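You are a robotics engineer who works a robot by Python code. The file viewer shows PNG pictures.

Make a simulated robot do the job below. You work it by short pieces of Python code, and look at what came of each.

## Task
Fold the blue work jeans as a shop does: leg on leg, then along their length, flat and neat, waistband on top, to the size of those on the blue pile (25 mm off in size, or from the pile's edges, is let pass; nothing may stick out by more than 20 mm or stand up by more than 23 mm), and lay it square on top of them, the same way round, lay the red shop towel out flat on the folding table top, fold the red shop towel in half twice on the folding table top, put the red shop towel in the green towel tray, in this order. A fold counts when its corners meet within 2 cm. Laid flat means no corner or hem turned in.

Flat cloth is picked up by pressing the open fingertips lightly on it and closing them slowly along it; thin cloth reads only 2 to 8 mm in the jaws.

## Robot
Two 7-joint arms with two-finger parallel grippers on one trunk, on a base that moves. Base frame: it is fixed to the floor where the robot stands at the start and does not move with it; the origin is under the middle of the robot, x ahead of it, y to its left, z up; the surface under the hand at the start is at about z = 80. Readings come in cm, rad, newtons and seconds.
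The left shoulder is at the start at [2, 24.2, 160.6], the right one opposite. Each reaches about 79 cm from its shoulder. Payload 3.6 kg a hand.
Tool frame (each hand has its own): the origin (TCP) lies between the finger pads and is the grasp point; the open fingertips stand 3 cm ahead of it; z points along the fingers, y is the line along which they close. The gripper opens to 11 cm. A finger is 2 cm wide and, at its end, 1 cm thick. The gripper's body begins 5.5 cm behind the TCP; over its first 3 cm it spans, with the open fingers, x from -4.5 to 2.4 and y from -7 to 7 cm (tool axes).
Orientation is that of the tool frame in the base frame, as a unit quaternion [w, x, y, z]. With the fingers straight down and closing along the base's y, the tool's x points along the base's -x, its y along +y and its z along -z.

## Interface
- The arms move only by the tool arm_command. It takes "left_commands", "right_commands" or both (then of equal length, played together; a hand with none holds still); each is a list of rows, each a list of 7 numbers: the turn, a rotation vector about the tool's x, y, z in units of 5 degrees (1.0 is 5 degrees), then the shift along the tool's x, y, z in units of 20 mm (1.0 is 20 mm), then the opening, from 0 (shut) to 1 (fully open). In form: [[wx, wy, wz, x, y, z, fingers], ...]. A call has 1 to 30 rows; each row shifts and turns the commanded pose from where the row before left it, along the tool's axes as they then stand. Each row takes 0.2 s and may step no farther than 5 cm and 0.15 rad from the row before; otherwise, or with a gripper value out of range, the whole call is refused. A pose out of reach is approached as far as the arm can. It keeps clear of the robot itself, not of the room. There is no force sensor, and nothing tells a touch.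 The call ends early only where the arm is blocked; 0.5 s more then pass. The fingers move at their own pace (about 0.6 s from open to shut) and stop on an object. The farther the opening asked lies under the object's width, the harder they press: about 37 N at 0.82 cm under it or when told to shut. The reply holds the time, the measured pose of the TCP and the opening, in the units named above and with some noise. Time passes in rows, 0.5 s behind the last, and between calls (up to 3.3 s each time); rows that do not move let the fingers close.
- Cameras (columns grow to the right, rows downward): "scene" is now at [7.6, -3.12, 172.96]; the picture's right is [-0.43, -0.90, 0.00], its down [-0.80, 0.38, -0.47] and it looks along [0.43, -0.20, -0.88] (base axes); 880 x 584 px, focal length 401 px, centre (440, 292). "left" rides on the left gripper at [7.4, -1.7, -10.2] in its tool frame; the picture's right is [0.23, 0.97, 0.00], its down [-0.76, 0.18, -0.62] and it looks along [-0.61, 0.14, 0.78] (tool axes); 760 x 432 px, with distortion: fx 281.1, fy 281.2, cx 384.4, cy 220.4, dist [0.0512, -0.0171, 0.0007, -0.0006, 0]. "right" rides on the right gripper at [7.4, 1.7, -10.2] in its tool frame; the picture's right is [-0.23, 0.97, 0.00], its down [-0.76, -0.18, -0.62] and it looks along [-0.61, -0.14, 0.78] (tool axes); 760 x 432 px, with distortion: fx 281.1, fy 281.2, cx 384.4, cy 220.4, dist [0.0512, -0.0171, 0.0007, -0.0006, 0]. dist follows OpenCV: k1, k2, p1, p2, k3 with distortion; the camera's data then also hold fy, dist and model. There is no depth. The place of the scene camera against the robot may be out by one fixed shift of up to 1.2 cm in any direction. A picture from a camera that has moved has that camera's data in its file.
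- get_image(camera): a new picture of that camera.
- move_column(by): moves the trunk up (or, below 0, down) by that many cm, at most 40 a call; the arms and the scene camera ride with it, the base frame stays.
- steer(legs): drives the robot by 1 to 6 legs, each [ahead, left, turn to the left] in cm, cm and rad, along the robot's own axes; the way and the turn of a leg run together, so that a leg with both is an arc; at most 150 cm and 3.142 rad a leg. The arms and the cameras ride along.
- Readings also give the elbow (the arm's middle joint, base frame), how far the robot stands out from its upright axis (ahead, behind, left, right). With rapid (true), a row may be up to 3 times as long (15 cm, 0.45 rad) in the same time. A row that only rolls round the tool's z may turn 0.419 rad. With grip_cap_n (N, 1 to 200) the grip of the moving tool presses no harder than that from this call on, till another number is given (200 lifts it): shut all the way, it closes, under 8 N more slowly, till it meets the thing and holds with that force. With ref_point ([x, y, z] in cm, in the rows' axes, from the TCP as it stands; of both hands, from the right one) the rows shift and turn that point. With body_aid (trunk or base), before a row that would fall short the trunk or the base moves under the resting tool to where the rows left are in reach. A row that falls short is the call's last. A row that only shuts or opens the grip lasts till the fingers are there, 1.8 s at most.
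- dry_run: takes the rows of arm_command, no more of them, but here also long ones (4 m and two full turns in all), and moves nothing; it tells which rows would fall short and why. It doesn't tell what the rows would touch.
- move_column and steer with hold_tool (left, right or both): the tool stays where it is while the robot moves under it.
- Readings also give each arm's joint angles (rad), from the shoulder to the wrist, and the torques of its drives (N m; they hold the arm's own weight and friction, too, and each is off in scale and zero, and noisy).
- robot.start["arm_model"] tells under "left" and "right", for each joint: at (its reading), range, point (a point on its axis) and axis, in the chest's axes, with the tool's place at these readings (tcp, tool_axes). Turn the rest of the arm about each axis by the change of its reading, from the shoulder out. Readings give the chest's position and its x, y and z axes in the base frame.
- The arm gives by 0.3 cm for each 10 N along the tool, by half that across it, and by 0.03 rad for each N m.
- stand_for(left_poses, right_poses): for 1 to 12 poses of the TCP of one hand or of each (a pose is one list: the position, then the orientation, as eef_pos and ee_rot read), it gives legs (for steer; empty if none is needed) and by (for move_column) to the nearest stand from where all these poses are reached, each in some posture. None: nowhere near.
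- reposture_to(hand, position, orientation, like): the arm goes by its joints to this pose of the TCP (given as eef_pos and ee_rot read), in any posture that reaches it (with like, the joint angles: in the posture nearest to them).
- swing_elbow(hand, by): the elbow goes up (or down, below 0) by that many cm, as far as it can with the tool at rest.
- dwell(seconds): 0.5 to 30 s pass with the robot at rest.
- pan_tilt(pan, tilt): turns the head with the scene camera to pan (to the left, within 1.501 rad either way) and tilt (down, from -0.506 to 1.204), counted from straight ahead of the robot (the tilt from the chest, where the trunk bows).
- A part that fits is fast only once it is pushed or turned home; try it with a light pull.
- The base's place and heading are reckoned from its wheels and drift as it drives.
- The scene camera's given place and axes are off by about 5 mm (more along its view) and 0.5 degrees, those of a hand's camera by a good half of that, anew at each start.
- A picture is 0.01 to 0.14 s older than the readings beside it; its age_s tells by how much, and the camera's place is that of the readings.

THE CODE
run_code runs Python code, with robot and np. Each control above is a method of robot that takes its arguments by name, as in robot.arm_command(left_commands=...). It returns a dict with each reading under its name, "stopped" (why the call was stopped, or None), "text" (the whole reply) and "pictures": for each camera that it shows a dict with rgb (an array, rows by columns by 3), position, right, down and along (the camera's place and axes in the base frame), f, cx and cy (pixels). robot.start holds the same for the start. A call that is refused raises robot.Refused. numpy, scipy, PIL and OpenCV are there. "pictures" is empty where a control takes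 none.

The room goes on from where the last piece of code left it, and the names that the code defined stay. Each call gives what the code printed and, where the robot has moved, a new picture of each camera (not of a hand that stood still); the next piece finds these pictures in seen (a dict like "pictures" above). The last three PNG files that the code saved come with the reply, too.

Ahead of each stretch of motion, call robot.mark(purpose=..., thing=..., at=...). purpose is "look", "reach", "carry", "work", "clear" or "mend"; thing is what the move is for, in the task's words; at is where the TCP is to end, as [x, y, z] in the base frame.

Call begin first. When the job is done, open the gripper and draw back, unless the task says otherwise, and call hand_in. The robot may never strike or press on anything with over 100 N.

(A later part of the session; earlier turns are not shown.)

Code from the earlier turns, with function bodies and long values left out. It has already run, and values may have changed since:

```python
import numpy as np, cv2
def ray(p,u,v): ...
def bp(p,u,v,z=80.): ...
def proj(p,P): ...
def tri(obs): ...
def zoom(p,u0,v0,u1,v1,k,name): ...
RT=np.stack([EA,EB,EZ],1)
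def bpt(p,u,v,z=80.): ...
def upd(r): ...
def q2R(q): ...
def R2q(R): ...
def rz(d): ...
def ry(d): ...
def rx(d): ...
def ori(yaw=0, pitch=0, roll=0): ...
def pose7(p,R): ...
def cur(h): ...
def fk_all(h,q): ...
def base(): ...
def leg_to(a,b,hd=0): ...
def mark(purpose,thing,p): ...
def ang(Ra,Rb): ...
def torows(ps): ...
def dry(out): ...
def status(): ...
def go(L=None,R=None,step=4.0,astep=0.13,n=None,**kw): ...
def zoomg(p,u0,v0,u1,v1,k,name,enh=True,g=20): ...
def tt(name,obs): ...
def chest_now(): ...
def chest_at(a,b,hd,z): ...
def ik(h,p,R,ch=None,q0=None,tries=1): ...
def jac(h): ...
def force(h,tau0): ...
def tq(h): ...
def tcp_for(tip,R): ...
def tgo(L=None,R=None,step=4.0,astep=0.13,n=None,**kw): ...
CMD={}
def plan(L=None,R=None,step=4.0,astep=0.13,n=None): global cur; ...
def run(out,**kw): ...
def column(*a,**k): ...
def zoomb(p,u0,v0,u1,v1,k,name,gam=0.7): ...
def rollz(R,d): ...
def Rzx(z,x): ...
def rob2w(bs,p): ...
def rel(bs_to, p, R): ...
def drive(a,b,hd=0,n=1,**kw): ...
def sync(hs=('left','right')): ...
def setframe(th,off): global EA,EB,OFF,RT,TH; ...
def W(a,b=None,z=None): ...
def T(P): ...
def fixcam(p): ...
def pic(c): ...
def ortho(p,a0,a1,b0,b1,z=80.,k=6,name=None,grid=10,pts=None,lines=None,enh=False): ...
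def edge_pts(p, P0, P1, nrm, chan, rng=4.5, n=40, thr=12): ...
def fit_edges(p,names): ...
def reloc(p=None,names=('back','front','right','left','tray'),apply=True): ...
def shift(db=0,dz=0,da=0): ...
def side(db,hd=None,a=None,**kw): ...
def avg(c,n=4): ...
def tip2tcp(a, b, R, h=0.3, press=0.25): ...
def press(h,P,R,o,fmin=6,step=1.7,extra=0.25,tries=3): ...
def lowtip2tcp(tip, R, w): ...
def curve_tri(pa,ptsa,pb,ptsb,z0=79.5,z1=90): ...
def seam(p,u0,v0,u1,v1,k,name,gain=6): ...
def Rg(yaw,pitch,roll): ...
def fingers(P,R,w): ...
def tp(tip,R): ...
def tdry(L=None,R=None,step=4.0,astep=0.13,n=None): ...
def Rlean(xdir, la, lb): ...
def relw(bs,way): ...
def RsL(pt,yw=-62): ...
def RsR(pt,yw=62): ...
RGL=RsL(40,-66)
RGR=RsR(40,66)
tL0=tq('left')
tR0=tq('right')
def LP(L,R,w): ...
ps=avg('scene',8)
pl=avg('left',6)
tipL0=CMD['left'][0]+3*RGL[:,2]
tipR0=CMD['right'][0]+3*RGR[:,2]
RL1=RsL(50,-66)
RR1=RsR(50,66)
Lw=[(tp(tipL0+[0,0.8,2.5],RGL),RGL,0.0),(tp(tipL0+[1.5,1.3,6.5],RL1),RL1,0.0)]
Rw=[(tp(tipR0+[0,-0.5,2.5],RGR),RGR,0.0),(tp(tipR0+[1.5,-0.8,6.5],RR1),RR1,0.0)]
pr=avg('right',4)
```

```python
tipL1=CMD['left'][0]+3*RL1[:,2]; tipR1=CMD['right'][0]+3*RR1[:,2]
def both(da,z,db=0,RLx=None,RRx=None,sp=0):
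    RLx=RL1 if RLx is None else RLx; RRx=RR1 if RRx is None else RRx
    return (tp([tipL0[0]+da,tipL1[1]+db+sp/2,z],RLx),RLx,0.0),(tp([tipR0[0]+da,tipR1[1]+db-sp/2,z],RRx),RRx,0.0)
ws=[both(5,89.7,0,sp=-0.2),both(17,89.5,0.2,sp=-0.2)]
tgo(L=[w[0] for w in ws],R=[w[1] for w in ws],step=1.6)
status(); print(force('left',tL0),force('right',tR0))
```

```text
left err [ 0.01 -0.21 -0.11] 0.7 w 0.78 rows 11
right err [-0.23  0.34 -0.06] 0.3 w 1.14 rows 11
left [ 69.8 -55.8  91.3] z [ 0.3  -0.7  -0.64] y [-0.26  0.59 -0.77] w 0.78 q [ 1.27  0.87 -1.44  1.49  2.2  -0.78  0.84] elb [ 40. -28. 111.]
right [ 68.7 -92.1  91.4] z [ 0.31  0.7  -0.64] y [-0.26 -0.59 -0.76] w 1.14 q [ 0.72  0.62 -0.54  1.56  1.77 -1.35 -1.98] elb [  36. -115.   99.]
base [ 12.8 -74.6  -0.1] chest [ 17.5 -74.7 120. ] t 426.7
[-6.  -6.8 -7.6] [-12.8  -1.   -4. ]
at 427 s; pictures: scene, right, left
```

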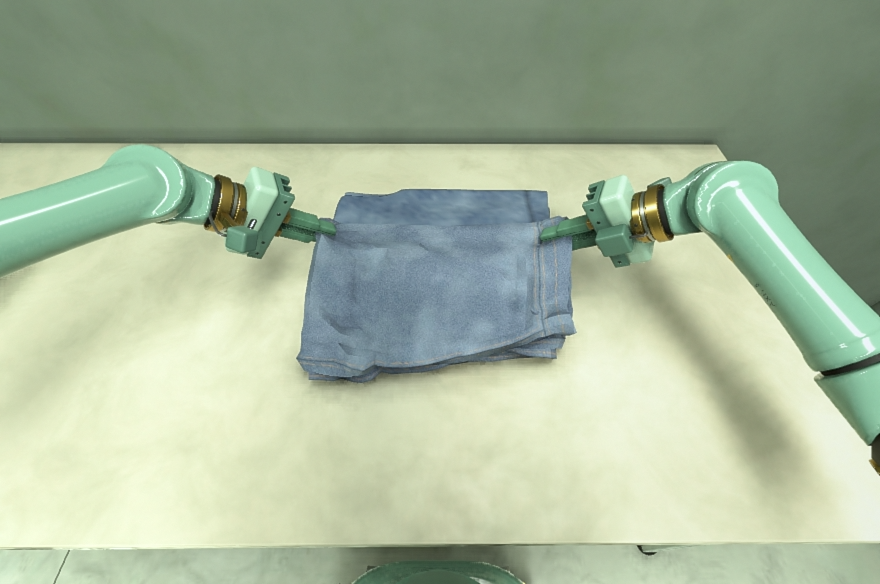

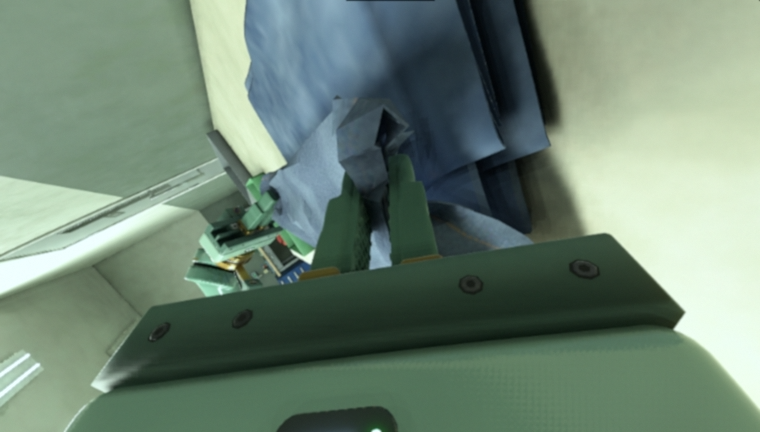

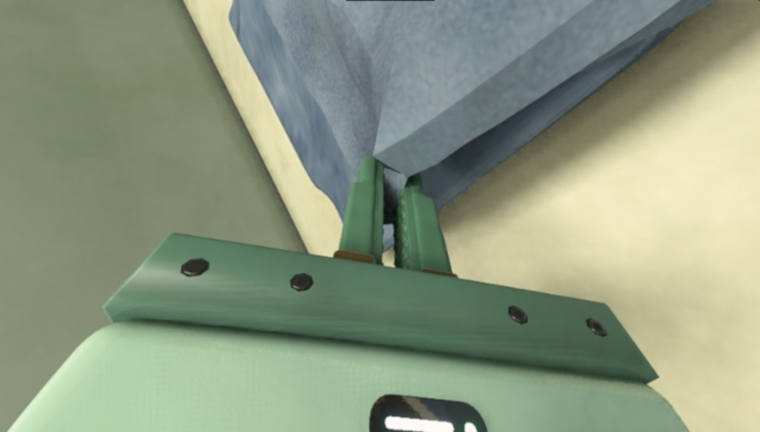

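```python
ps_before=ps
ps=avg('scene',8); pr=avg('right',4); pl=avg('left',4)
ortho(ps,40,100,-102,-48,z=84,k=17,name='o.png',enh=True,grid=5)
print([bpt(ps_before,*uv,84).round(1).tolist() for uv in [(343,202),(402,197),(547,195.5)]])
print([bpt(ps,*uv,84).round(1).tolist() for uv in [(348,192),(404,189),(548,191)]])
```

```text
[[83.9, -56.7, 84.0], [85.3, -67.3, 84.0], [85.8, -93.9, 84.0]]
[[86.5, -57.3, 84.0], [87.4, -67.6, 84.0], [86.9, -94.3, 84.0]]
at 430 s; pictures: o.png
```

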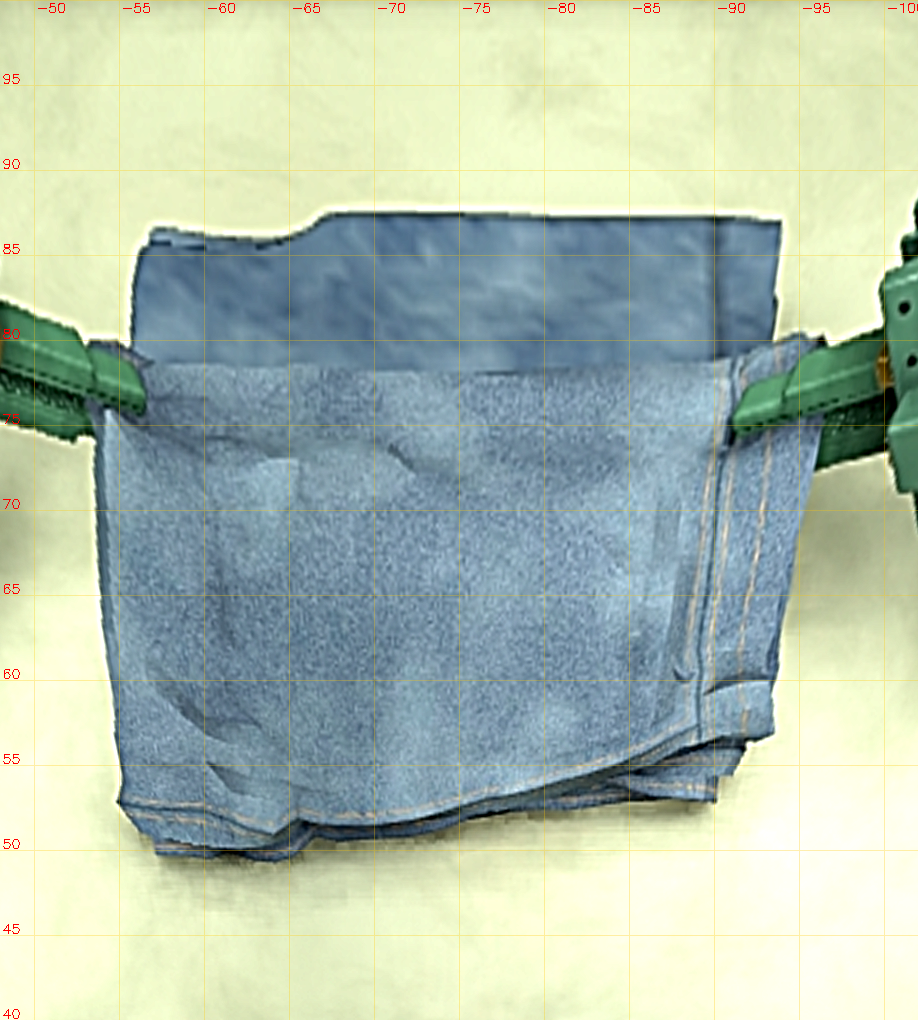

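```python
mark('carry','blue work jeans (folded) onto the blue pile',[80,-92,87.5])
RL2=RsL(45,-66); RR2=RsR(45,66)
ws=[both(16.5,94,0.2,sp=-0.3),both(17.5,99,0.2,RLx=RL2,RRx=RR2,sp=-0.3)]
tgo(L=[w[0] for w in ws],R=[w[1] for w in ws],n=[3,4])
status(); print(force('left',tL0),force('right',tR0))
ps=avg('scene',4)
print([bpt(ps,*uv,84).round(1).tolist() for uv in [(348,192),(404,189),(548,191)]])
```

```text
left err [-0.04 -0.33  0.04] 0.5 w 0.78 rows 7
right err [0.04 0.36 0.07] 0.2 w 1.14 rows 7
left [ 70.4 -56.1 101.2] z [ 0.29 -0.65 -0.7 ] y [-0.29  0.64 -0.71] w 0.78 q [ 1.55  0.9  -1.5   1.59  2.18 -0.97  1.18] elb [ 41. -28. 117.]
right [ 69.5 -91.8 101.2] z [ 0.29  0.65 -0.71] y [-0.29 -0.65 -0.71] w 1.14 q [ 0.98  0.68 -0.62  1.64  1.87 -1.55 -1.66] elb [  40. -117.  104.]
base [ 12.8 -74.6  -0.1] chest [ 17.6 -74.5 119.9] t 432.1
[-11.7  -1.4  -5.7] [-17.8  -3.7  -6.5]
[[86.5, -57.4, 84.0], [87.3, -67.6, 84.0], [86.8, -94.2, 84.0]]
at 432 s; pictures: scene, right, left
```

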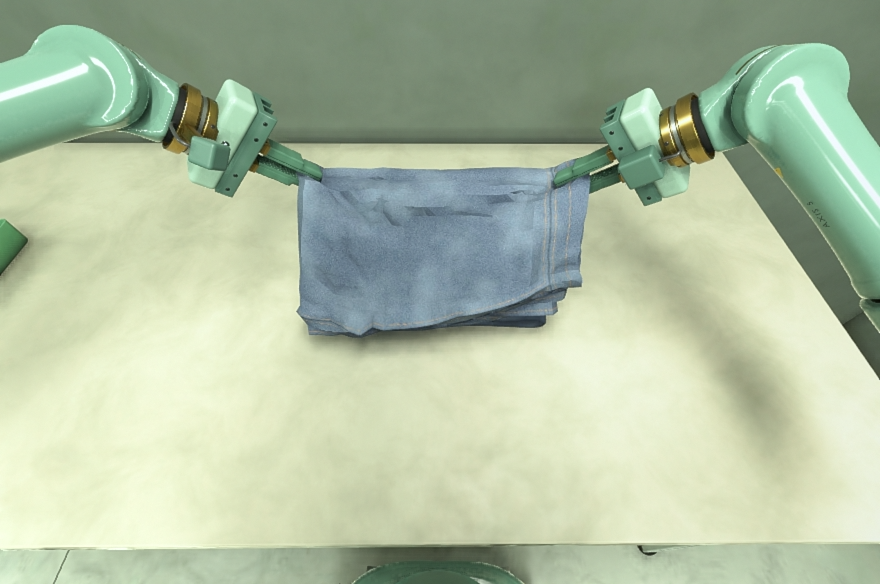

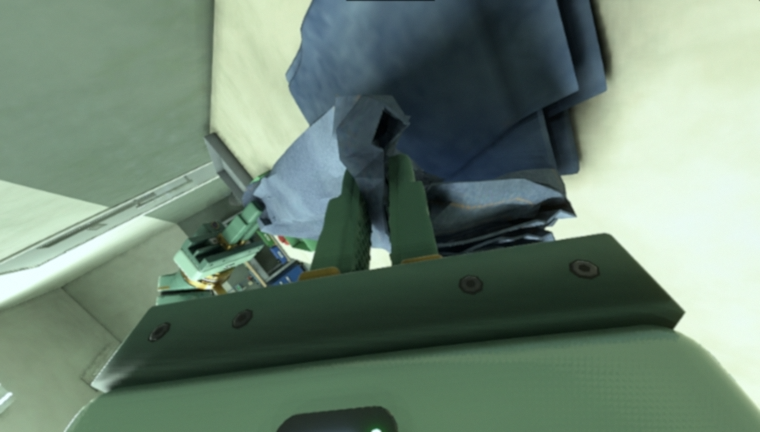

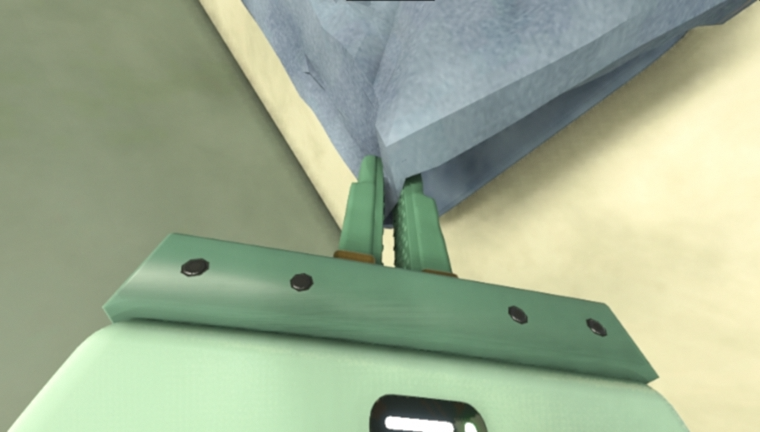

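```python
def both2(aL,aR,z,db=0,pt=45,yo=24,sp=-0.3,zR=None):
    A=RsL(pt,-90+yo); B=RsR(pt,90-yo)
    return (tp([aL,tipL1[1]+db+sp/2,z],A),A,0.0),(tp([aR,tipR1[1]+db-sp/2,z if zR is None else zR],B),B,0.0)
full=[both2(75.5,73.8,99.5,0.1),both2(79.5,77.4,95,0,pt=48),both2(82,79.8,90,0,pt=52),both2(83,80.8,86,0,pt=55)]
print(tdry([w[0] for w in full],[w[1] for w in full],n=[3,4,4,3]))
pr0=pic('right'); print('pile lower corners before',[bpt(pr0,*uv,z).round(1).tolist() for uv,z in [((606,92),81.7),((578,93),84)]])
ws=full[:2]
tgo(L=[w[0] for w in ws],R=[w[1] for w in ws],n=[4,4])
status()
```

```text
left hand would fall short: row 14 (row 14: the arm is stretched; short by 0.6 cm and 0.0 rad; the last pose is in reach with the trunk moved by -10.0 cm; with body_aid the robot looks for a place from which the rows are in reach)
pile lower corners before [[66.8, -93.9, 81.7], [68.0, -93.3, 84.0]]
left err [-0.21 -0.39 -0.04] 0.3 w 0.78 rows 8
right err [ 0.25  0.43 -0.06] 0.3 w 1.13 rows 8
left [ 78.4 -56.3  97. ] z [ 0.3  -0.68 -0.67] y [-0.27  0.61 -0.74] w 0.78 q [ 1.44  0.64 -1.41  1.07  2.35 -1.06  0.85] elb [ 45. -34. 113.]
right [ 76.7 -92.1  97. ] z [ 0.3   0.68 -0.67] y [-0.28 -0.61 -0.74] w 1.13 q [ 1.04  0.49 -0.6   1.21  1.84 -1.5  -1.98] elb [  43. -112.  104.]
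base [ 12.8 -74.6  -0.1] chest [ 17.6 -74.4 120. ] t 434.9
at 435 s; pictures: scene, right, left
```

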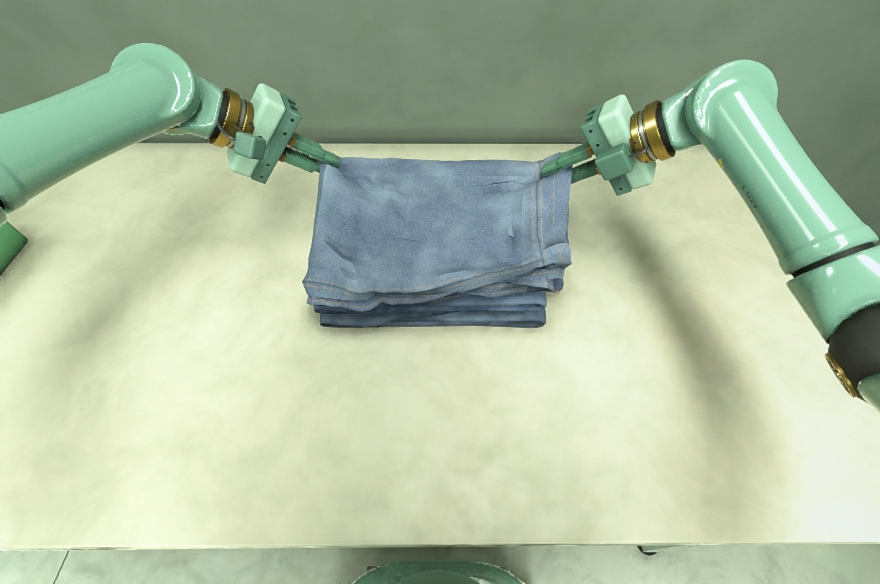

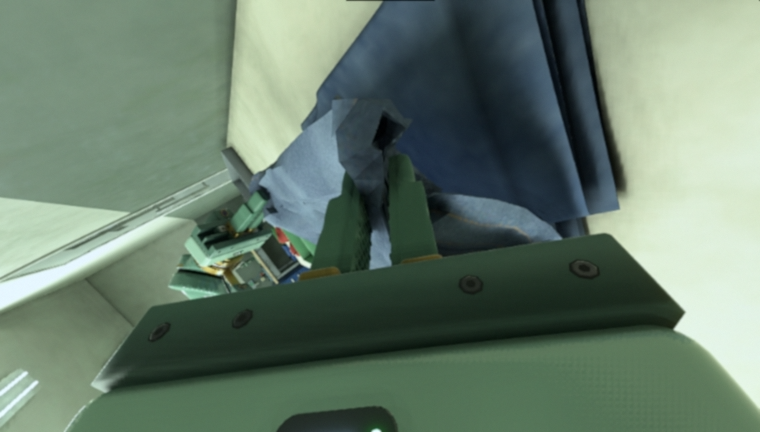

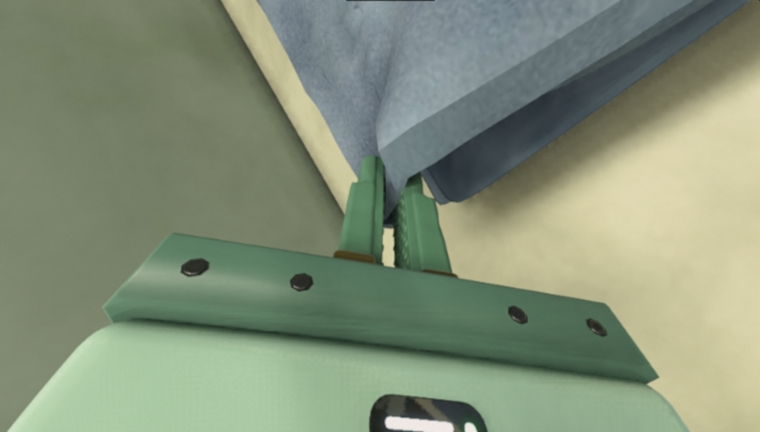

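```python
ps=avg('scene',10); pr=avg('right',4); pl=avg('left',4)
zoomb(ps,290,255,590,345,4,'z.png',gam=0.9)
zoomb(ps_before,290,255,590,345,4,'z2.png',gam=0.9)
print('pile corners now',[bpt(pr,*uv,z).round(1).tolist() for uv,z in [((619,209),81.7),((587,214),84)]])
ortho(ps,50,75,-102,-48,z=84.3,k=22,name='o.png',enh=True,grid=5)
```

```text
pile corners now [[66.9, -93.9, 81.7], [68.0, -93.1, 84.0]]
at 435 s; pictures: z.png, z2.png, o.png
```

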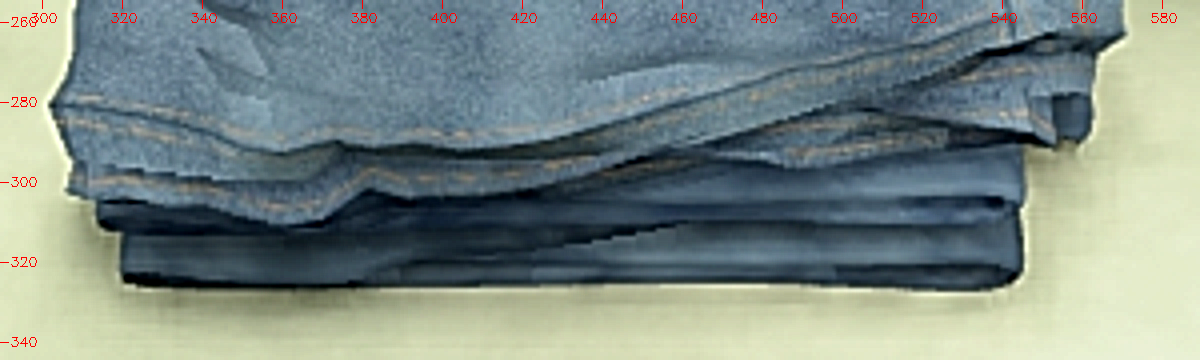

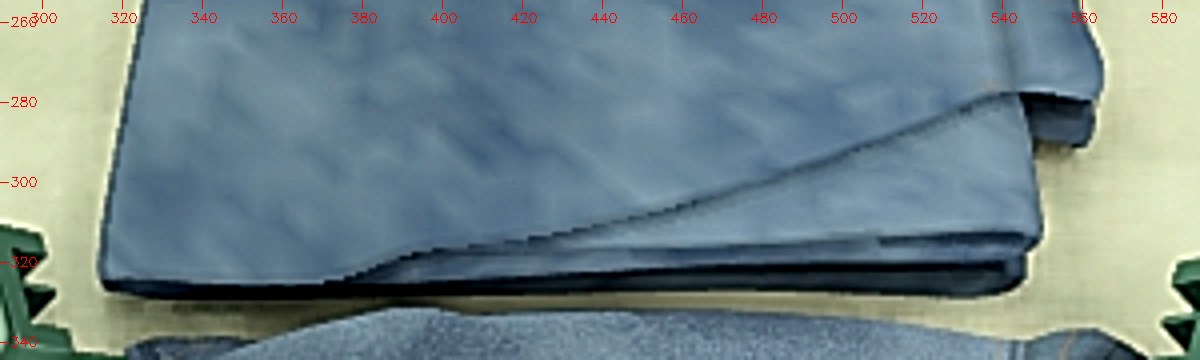

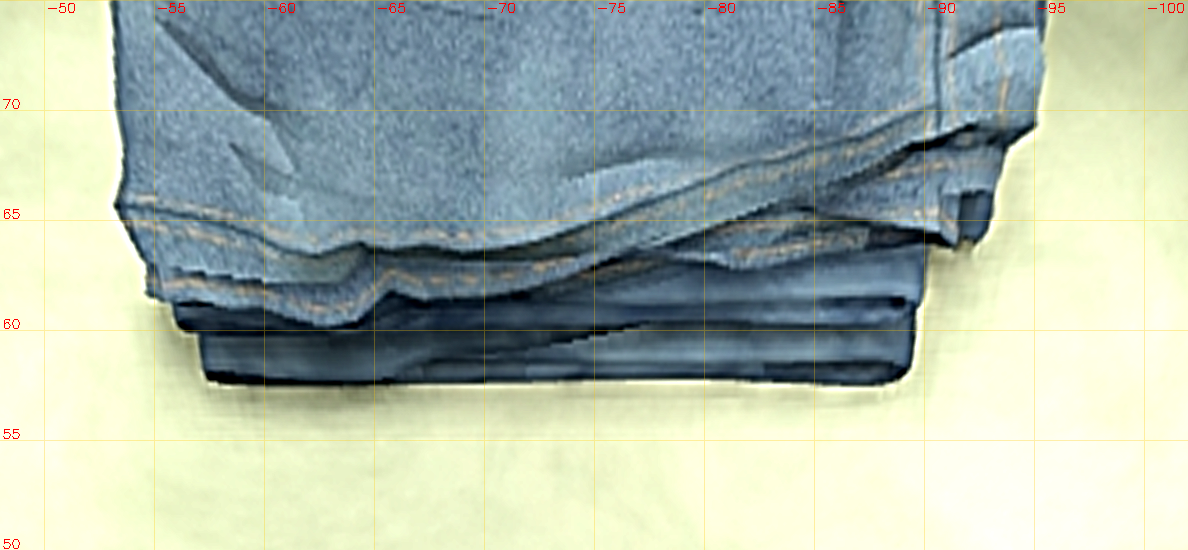

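```python
ws=[both2(81.4,79.6,90.5,-0.4,pt=52,yo=26),both2(82.5,80.9,86.1,-0.6,pt=56,yo=28,zR=86.2)]
t=tdry([w[0] for w in ws],[w[1] for w in ws],n=[4,4]); print(t)
if t=='OK':
    tgo(L=[w[0] for w in ws],R=[w[1] for w in ws],n=[4,4])
    status()
    ps=avg('scene',8)
    ortho(ps,50,95,-102,-48,z=86,k=20,name='o.png',enh=True,grid=5)
```

```text
OK
left err [-0.13 -0.2   0.59] 0.4 w 0.79 rows 8
right err [-0.19  0.4   0.49] 1.0 w 1.14 rows 8
left [ 81.2 -56.5  88.4] z [ 0.39 -0.74 -0.55] y [-0.26  0.49 -0.83] w 0.79 q [ 1.23  0.4  -1.19  0.6   2.47 -1.05  0.43] elb [ 46. -40. 107.]
right [ 79.5 -92.8  88.4] z [ 0.39  0.74 -0.55] y [-0.25 -0.49 -0.84] w 1.14 q [ 0.98  0.34 -0.46  0.8   1.84 -1.3  -2.47] elb [  43. -108.  102.]
base [ 12.8 -74.6  -0.1] chest [ 17.2 -74.5 120. ] t 437.3
at 437 s; pictures: scene, right, left, o.png
```

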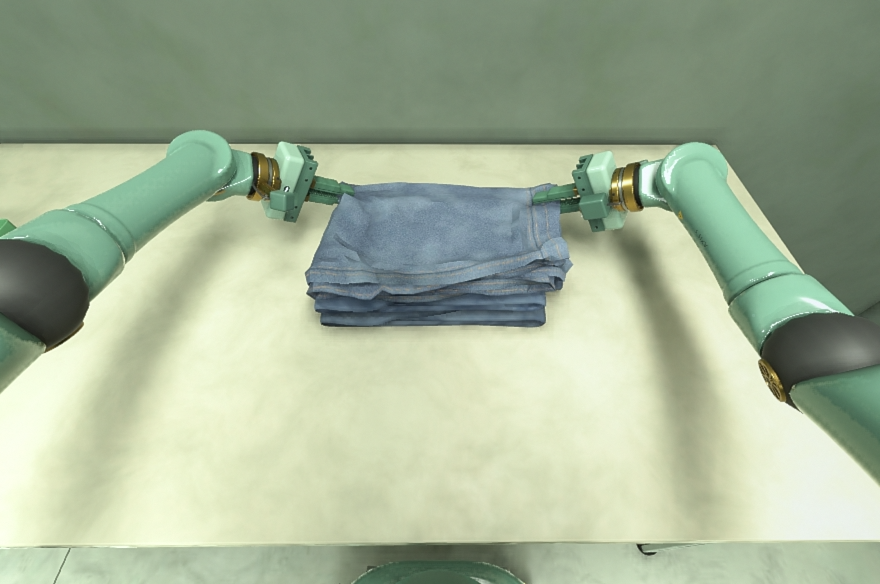

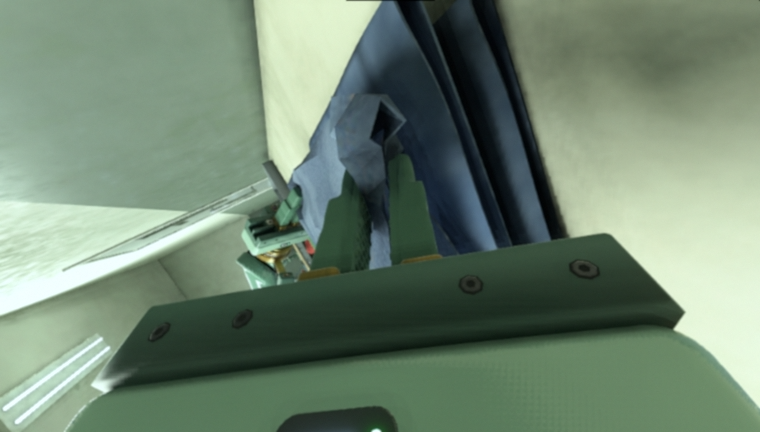

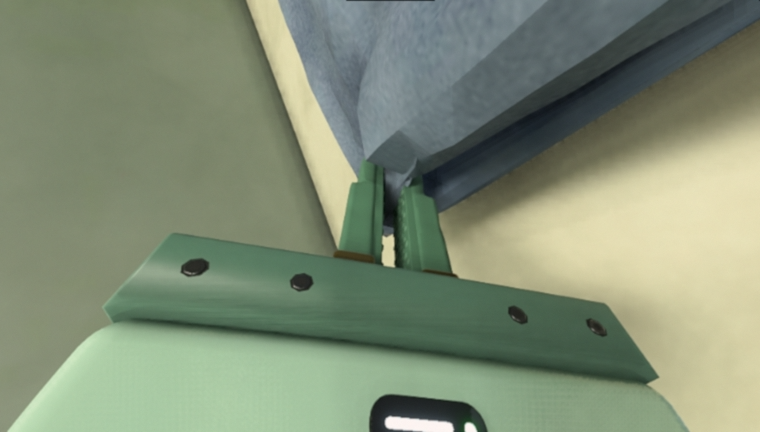

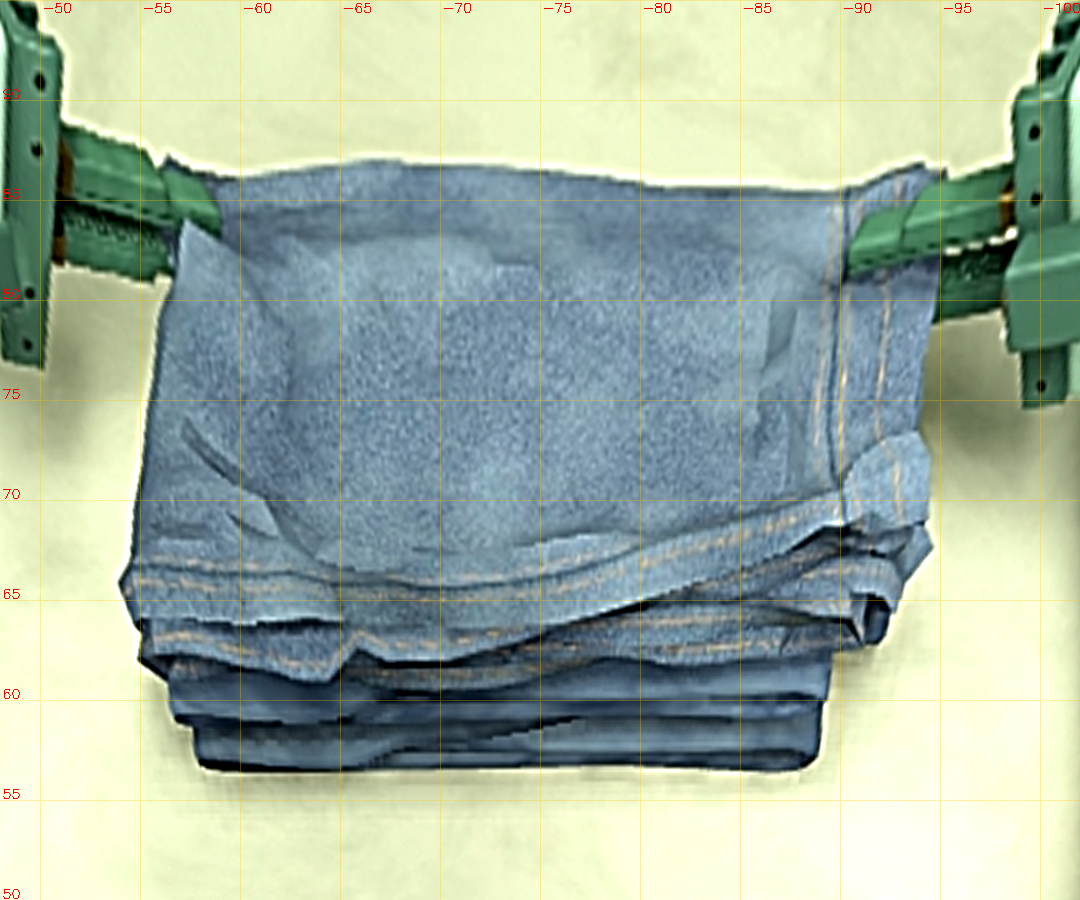

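```python
def lowtip(P,R,w):
    s=-np.sign(R[2,1]); return P+3*R[:,2]+s*(w/2+1)*R[:,1]
PLm,RLc=cur('left')[0],CMD['left'][1]; PRm,RRc=cur('right')[0],CMD['right'][1]
LL=lowtip(PLm,RLc,0.8)+[0,0,0.25]; LR=lowtip(PRm,RRc,1.15)+[0,0,0.25]
print(LL.round(1),LR.round(1))
Lw=[(lowtip2tcp(LL,RLc,0.8),RLc,0.0),LP(LL,RLc,3.4),LP(LL+[-0.8,5.0,0],RLc,3.4),LP(LL+[-6,8.5,4],RLc,4.5)]
Rw=[(lowtip2tcp(LR,RRc,1.15),RRc,0.0),LP(LR,RRc,3.8),LP(LR+[-0.8,-6.5,0],RRc,3.8),LP(LR+[-6,-10,4],RRc,4.5)]
t=tdry(Lw,Rw,n=[1,4,6,3]); print(t)
if t=='OK':
    mark('clear','blue work jeans',Rw[-1][0])
    tgo(L=Lw,R=Rw,n=[1,4,6,3])
    status()
    ps=avg('scene',8); pl=avg('left',4); pr=avg('right',4)
    ortho(ps,50,95,-102,-48,z=87,k=20,name='o.png',enh=True,grid=5)
```

```text
[ 82.  -58.   85.8] [ 80.3 -91.4  85.6]
OK
left err [ 0.04 -0.01  0.03] 0.2 w 4.43 rows 14
right err [ 0.23  0.22 -0.08] 0.2 w 4.51 rows 14
left [ 75.7 -48.9  94.2] z [ 0.39 -0.73 -0.56] y [-0.26  0.49 -0.83] w 4.43 q [ 1.2   0.82 -1.17  1.17  2.4  -1.    0.66] elb [ 40. -29. 109.]
right [  74.2 -101.8   93.9] z [ 0.39  0.73 -0.56] y [-0.26 -0.5  -0.83] w 4.51 q [ 0.82  0.63 -0.38  1.23  1.99 -1.46 -2.22] elb [  38. -116.  102.]
base [ 12.8 -74.6  -0.1] chest [ 17.4 -74.4 119.9] t 441.6
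at 442 s; pictures: scene, right, left, o.png
```

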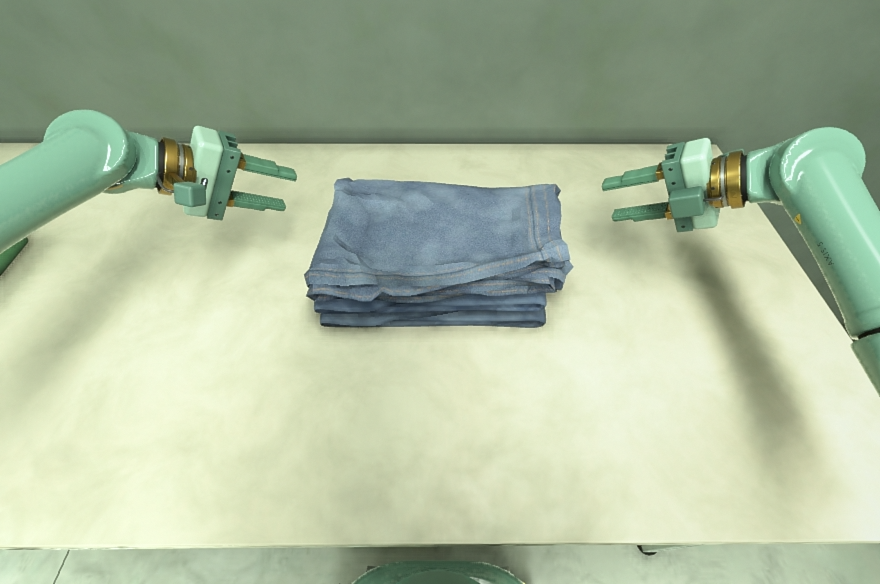

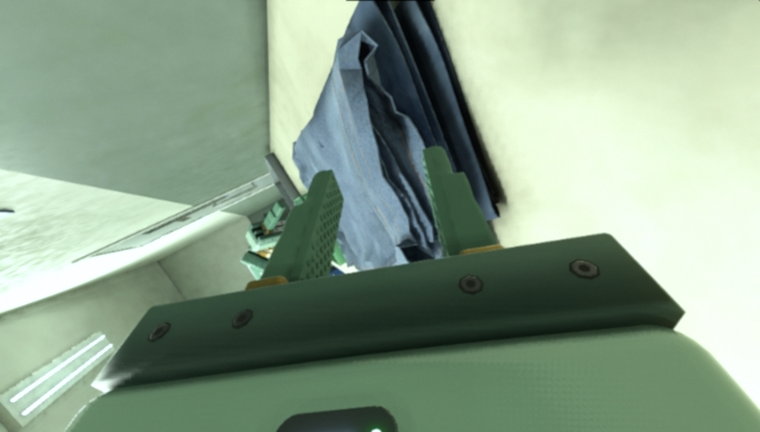

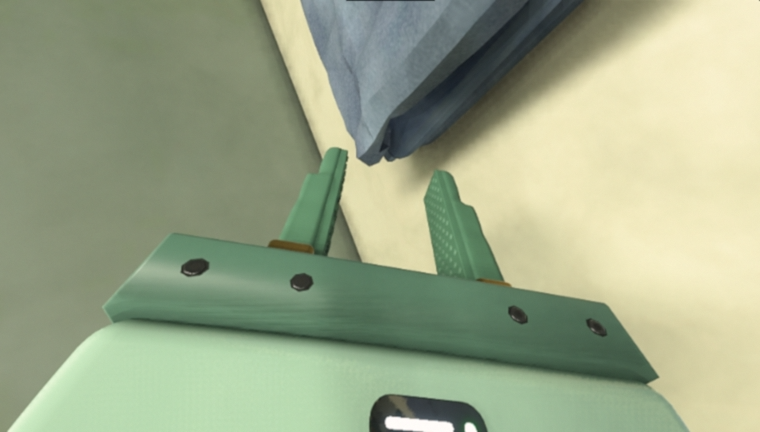

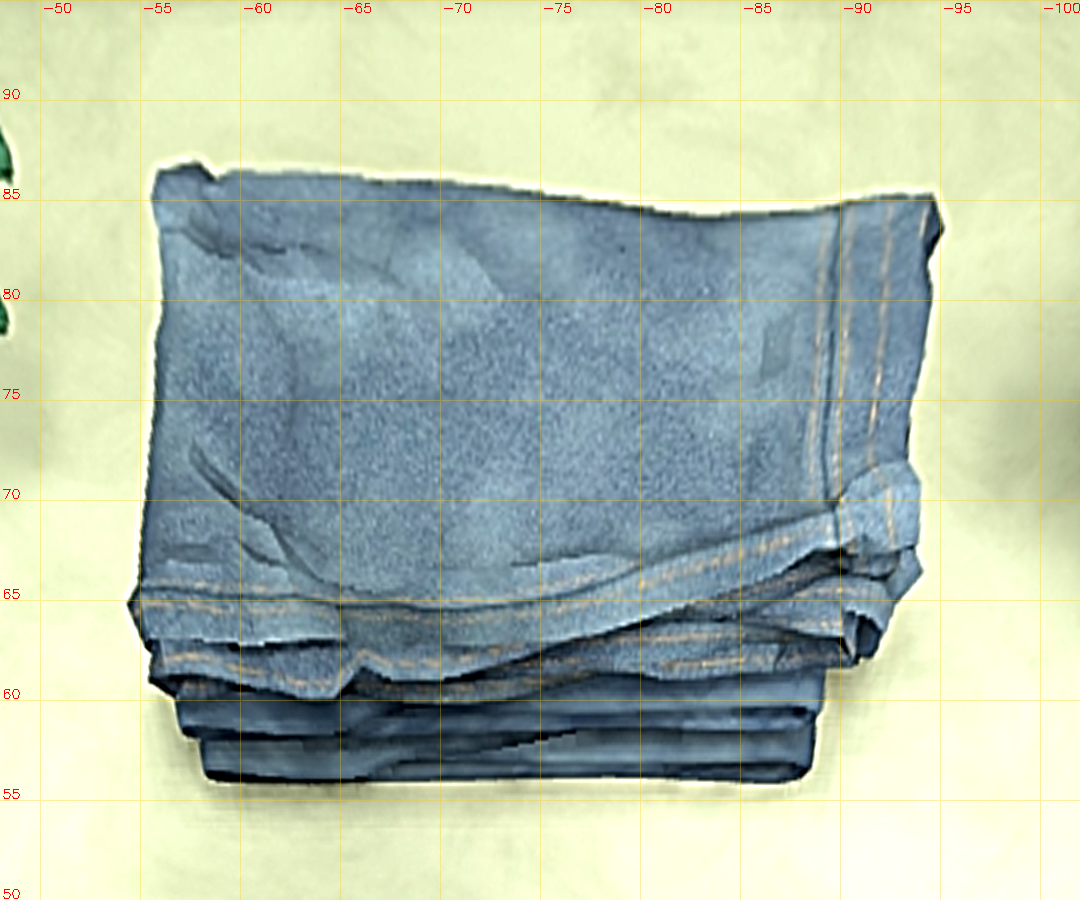

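```python
ps=avg('scene',16); pl=avg('left',10); pr=avg('right',10)
zoomb(ps,290,165,590,340,4,'z.png',gam=0.9)
zoomb(pr,280,0,520,280,4,'z2.png',gam=0.7)
zoomb(pl,290,0,600,180,4,'z3.png',gam=0.7)
PS1,PL_1,PR_1=ps,pl,pr
print(T(ps['position']).round(1),T(pl['position']).round(1),T(pr['position']).round(1))
```

```text
[ 28.2 -74.5 133.1] [ 65.7 -45.8 101.2] [  76.2 -113.7   98.1]
at 442 s; pictures: z.png, z2.png, z3.png
```

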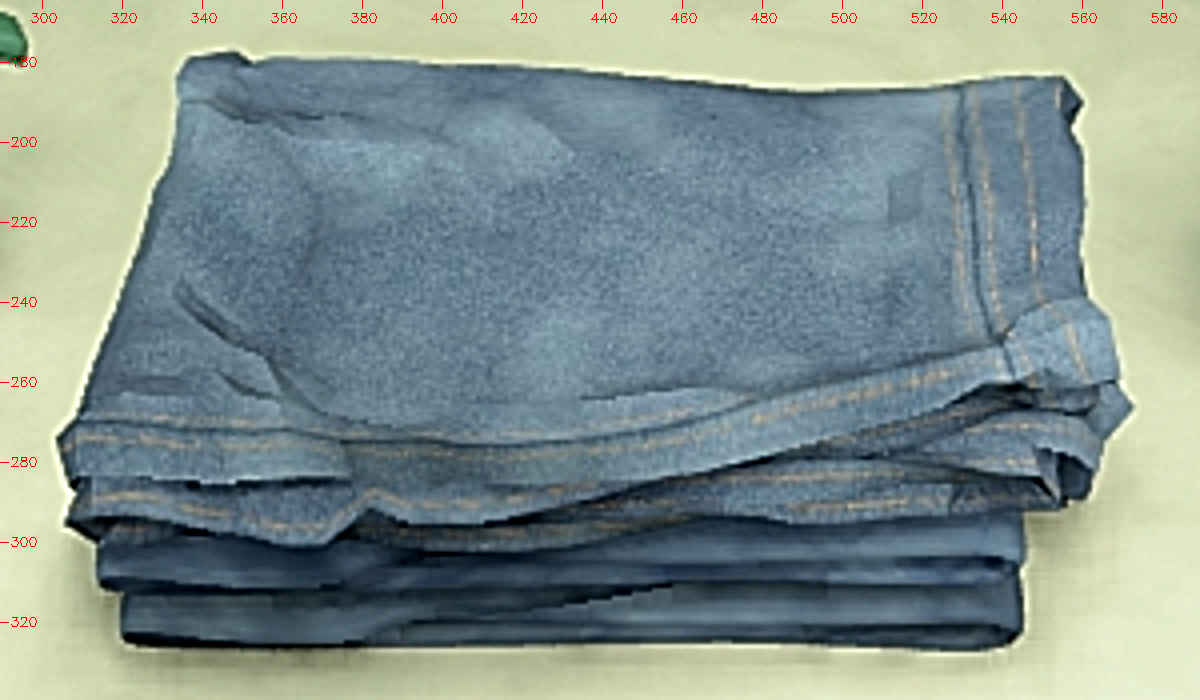

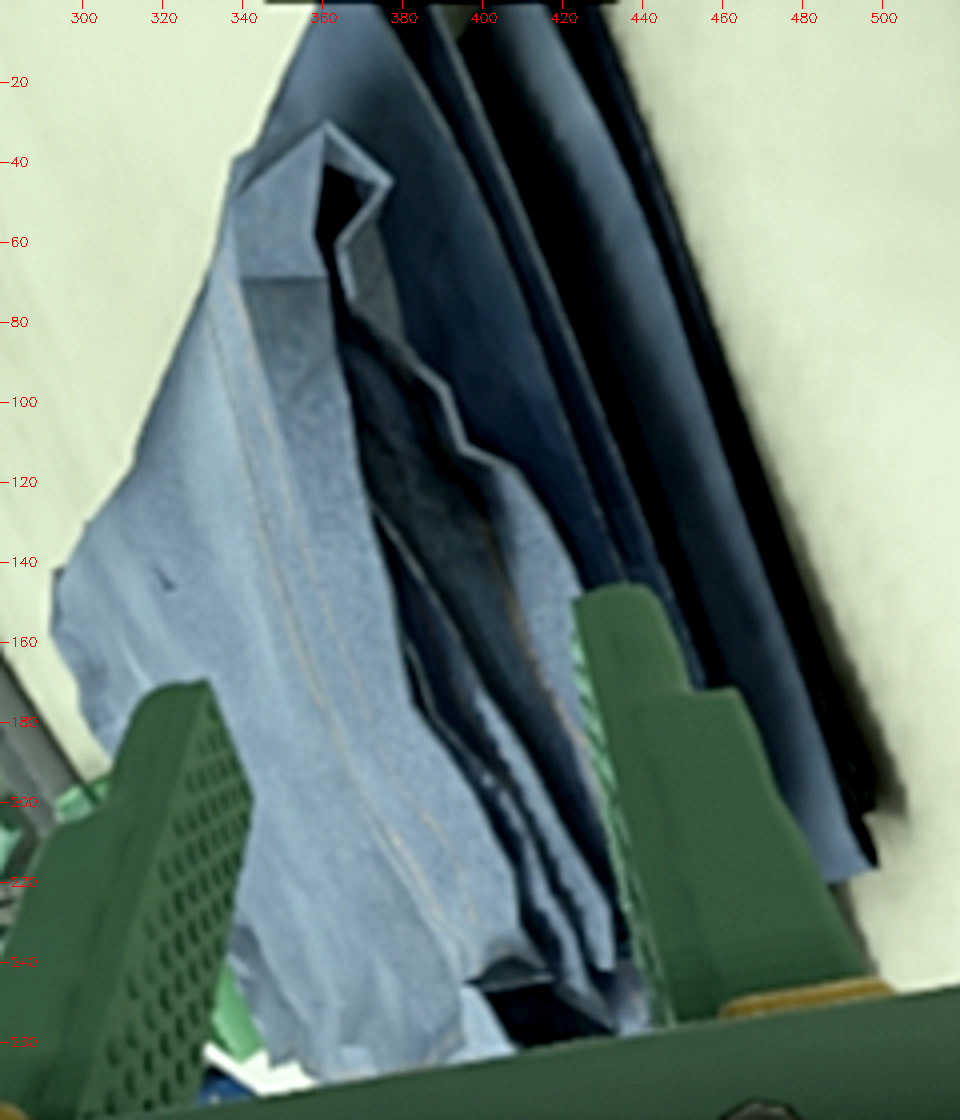

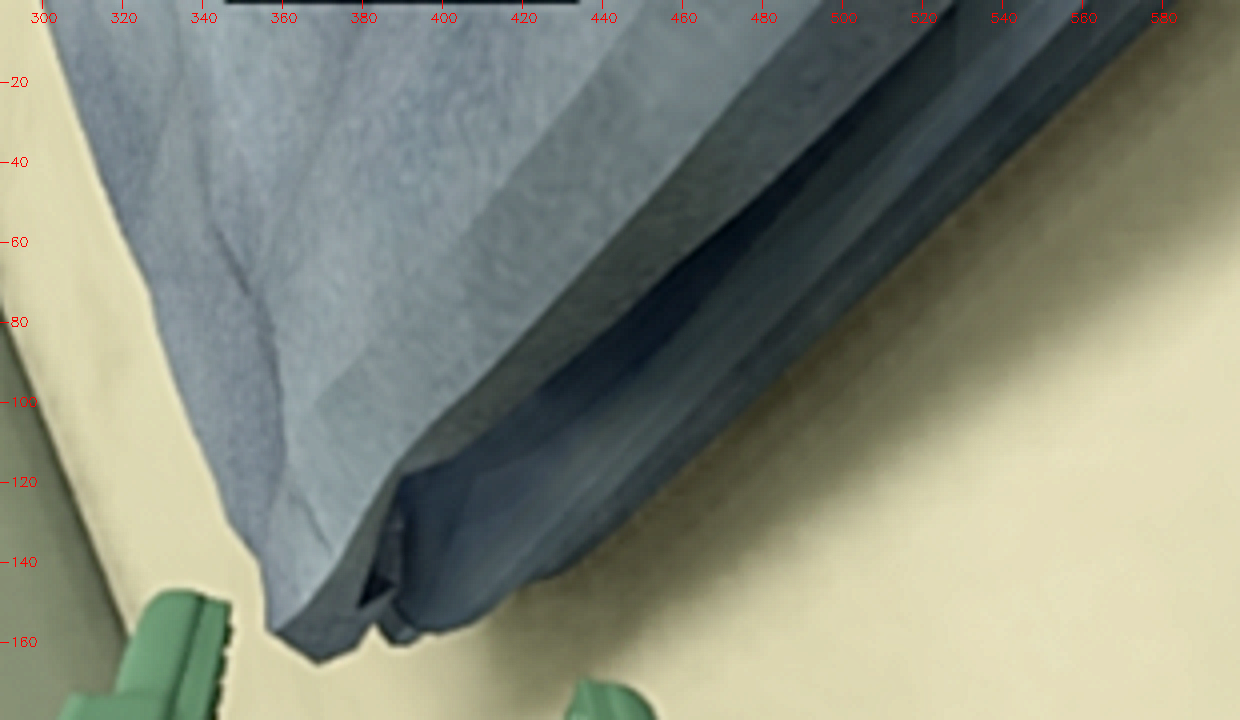

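```python
tt('far left top',[(pl,357,157),(ps,336,180)])
tt('far left tip',[(pl,369,165),(ps,336,181)])
tt('far left b',[(pl,354,139),(ps,348,178)])
tt('dimple',[(pl,358,80),(ps,350,194)])
tt('wb far tip',[(pr,361,31),(ps,556,184)])
tt('wb far tip2',[(pr,377,45),(ps,560,190)])
tt('wb far 3',[(pr,338,40),(ps,545,184)])
tt('speck',[(pr,321,145),(ps,468,193.5)])
tt('loop',[(pr,411,238),(ps,561,239)])
print('seam'); curve_tri(ps,[(531,186),(531,200),(533,220),(536,238),(540,250)],pr,[(333,66),(337,90),(345,120),(356,158),(368,190),(380,215),(392,238)],82,92)
print('wb edge'); curve_tri(ps,[(558,198),(560,206),(560,222),(561,236)],pr,[(361,69),(370,120),(382,175),(396,200),(408,216),(411,238)],82,92)
print('far edge'); curve_tri(ps,[(380,180),(420,181.5),(460,185),(490,188),(520,186)],pl,[(300,0),(312,32),(326,72),(336,104),(347,132),(354,139)],82,92);
print('far edge R'); curve_tri(ps,[(380,180),(420,181.5),(460,185),(490,188),(520,186)],pr,[(338,40),(333,66),(322,92),(312,118),(300,132),(294,143)],82,92);
```

```text
far left top [ 83.6 -56.6  88.9] [(-0.4, 0.3), (0.1, 0.3)]
far left tip [ 84.6 -56.2  87.6] [(-2.6, 1.4), (0.2, 1.6)]
far left b [ 84.1 -58.6  88.6] [(-3.8, 2.0), (0.3, 2.3)]
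dimple [ 78.9 -59.8  89.8] [(-2.3, 1.2), (0.0, 1.2)]
wb far tip [ 84.7 -94.7  86.9] [(-5.3, -1.9), (0.2, 2.2)]
wb far tip2 [ 83.3 -95.3  86.7] [(-6.1, -2.1), (0.4, 2.5)]
wb far 3 [ 85.1 -92.7  87.3] [(2.9, 1.1), (-0.1, -1.3)]
speck [ 80.9 -79.   88.7] [(1.3, 0.4), (-0.1, -1.0)]
loop [ 69.4 -92.4  89.5] [(-1.9, -0.8), (0.5, 1.0)]
seam
(531, 186) [ 83.3 -89.9  88. ] 0.2
(531, 200) [ 78.7 -89.1  88.9] 0.2
(533, 220) [ 73.6 -88.7  89.5] 0.2
(536, 238) [ 69.7 -88.6  89.6] 0.2
(540, 250) [ 68.  -89.1  88.8] 14.6
wb edge
(558, 198) [ 80.  -93.9  88.3] 0.1
(560, 206) [ 77.3 -93.6  89. ] 0.1
(560, 222) [ 73.4 -92.9  89.2] 0.1
(561, 236) [ 70.7 -92.6  88.9] 0.1
far edge
(380, 180) [ 90.  -62.9  83.9] 0.0
(420, 181.5) [ 87.4 -70.7  85.7] 0.0
(460, 185) [ 85.8 -77.9  86.2] 1.1
(490, 188) [ 89.1 -83.8  82.8] 6.8
(520, 186) [ 90.7 -89.8  82. ] 22.3
far edge R
(380, 180) [ 86.4 -63.6  86.8] 0.0
(420, 181.5) [ 85.4 -70.8  87.3] 0.1
(460, 185) [ 85.8 -77.9  86.2] 0.1
(490, 188) [ 89.  -83.8  82.9] 0.8
(520, 186) [ 86.7 -88.8  85.3] 3.8
at 442 s; pictures: none, as the robot has not moved
```

```python
print(pl.keys())
CAMT={'left':([7.4,-1.7,-10.2],[0.23,0.97,0],[-0.76,0.18,-0.62],[-0.61,0.14,0.78]),'right':([7.4,1.7,-10.2],[-0.23,0.97,0],[-0.76,-0.18,-0.62],[-0.61,-0.14,0.78])}
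def fake(h,P,R):
    q=dict(pl if h=='left' else pr); o,r_,d_,a_=[np.array(x,float) for x in CAMT[h]]
    q['position']=W(np.array(P,float)+R@o); q['right']=RT@R@r_; q['down']=RT@R@d_; q['along']=RT@R@a_
    return q
cor=np.array([[61,-56,89],[66,-93,89],[85,-94,88],[85,-56,88],[61,-75,89.]])
for h,P,R in [('left',[60,-55,101],ori(-45,45)),('left',[58,-58,100],ori(-35,50)),('left',[56,-60,99],ori(-30,60)),('right',[60,-94,101],ori(45,45)),('right',[58,-91,100],ori(35,50)),('right',[56,-90,99],ori(30,60)),('right',[58,-96,100],RsR(56,50)),('right',[50,-100,100],RsR(56,30))]:
    q=fake(h,P,R); print(h,P,T(q['position']).round(0),proj(q,W(cor)).round(0).tolist(),ik(h,np.array(P,float),R))
```

```text
dict_keys(['position', 'right', 'down', 'along', 'f', 'cx', 'cy', 'fy', 'dist', 'model', 'age_s', 'rgb'])
left [60, -55, 101] [ 50. -47. 103.] [[415.0, -1.0], [211.0, 130.0], [311.0, 169.0], [512.0, 153.0], [240.0, 81.0]] (0.0, array([ 1.13,  1.15, -1.1 ,  2.22,  1.44, -1.05,  0.56]))
left [58, -58, 100] [ 47. -52. 101.] [[480.0, 16.0], [181.0, 99.0], [290.0, 146.0], [506.0, 152.0], [240.0, 58.0]] (0.0, array([ 0.92,  1.06, -0.99,  2.38,  1.04, -1.19,  1.01]))
left [56, -60, 99] [ 44. -55.  98.] [[533.0, 34.0], [173.0, 59.0], [287.0, 105.0], [517.0, 131.0], [255.0, 35.0]] (0.0, array([ 0.57,  0.94, -0.81,  2.48,  0.64, -1.22,  1.12]))
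right [60, -94, 101] [  50. -102.  103.] [[599.0, 112.0], [318.0, 60.0], [248.0, 152.0], [454.0, 169.0], [523.0, 79.0]] (0.0, array([ 0.63,  0.89, -0.44,  2.22,  1.52, -1.48,  0.51]))
right [58, -91, 100] [ 47. -97. 101.] [[638.0, 76.0], [279.0, 72.0], [254.0, 152.0], [475.0, 146.0], [520.0, 57.0]] (0.0, array([ 0.41,  0.6 , -0.3 ,  2.38,  1.22, -1.7 ,  0.71]))
right [56, -90, 99] [ 44. -95.  98.] [[657.0, 34.0], [259.0, 75.0], [252.0, 131.0], [481.0, 106.0], [513.0, 35.0]] (0.03, array([ 0.1 , -0.13,  0.04,  2.48,  1.  , -1.84,  0.14]))
right [58, -96, 100] [  58. -108.  104.] [[367.0, 213.0], [443.0, 38.0], [306.0, -228.0], [305.0, 104.0], [398.0, 183.0]] (0.0, array([ 0.25,  0.75, -0.05,  2.24,  1.6 , -1.39, -1.46]))
right [50, -100, 100] [  46. -111.  104.] [[381.0, 249.0], [374.0, 71.0], [286.0, -37.0], [326.0, 169.0], [389.0, 202.0]] (2.9, array([-0.15,  0.61,  0.33,  2.48,  1.49, -1.43, -1.34]))
at 442 s; pictures: none, as the robot has not moved
```

```python
mark('clear','blue work jeans',[60,-92,100])
tgo(L=[(np.array([60,-55,100.]),ori(-38,42),1.0)],R=[(np.array([60,-93,100.]),ori(38,42),1.0)],step=3,astep=0.14)
status()
ps=avg('scene',12); pl=avg('left',12); pr=avg('right',12)
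PS2,PL_2,PR_2=ps,pl,pr
zoomb(pl,150,0,560,210,3,'z.png',gam=0.8)
zoomb(pr,220,10,650,220,3,'z2.png',gam=0.8)
```

```text
left err [ 0.03  0.08 -0.09] 0.2 w 10.96 rows 14
right err [ 0.08  0.11 -0.16] 0.4 w 11.0 rows 14
left [ 60.  -54.9  99.9] z [ 0.53 -0.41 -0.74] y [ 0.62  0.79 -0.  ] w 10.96 q [ 1.29  1.15 -1.31  2.25  1.31 -1.08  0.82] elb [ 34. -23. 114.]
right [ 60.1 -92.9  99.8] z [ 0.53  0.41 -0.74] y [-0.61  0.79 -0.  ] w 11.0 q [ 0.69  0.85 -0.56  2.26  1.4  -1.57  0.76] elb [  33. -121.  103.]
base [ 12.8 -74.6  -0.1] chest [ 17.4 -74.4 119.9] t 444.8
at 445 s; pictures: scene, right, left, z.png, z2.png
```

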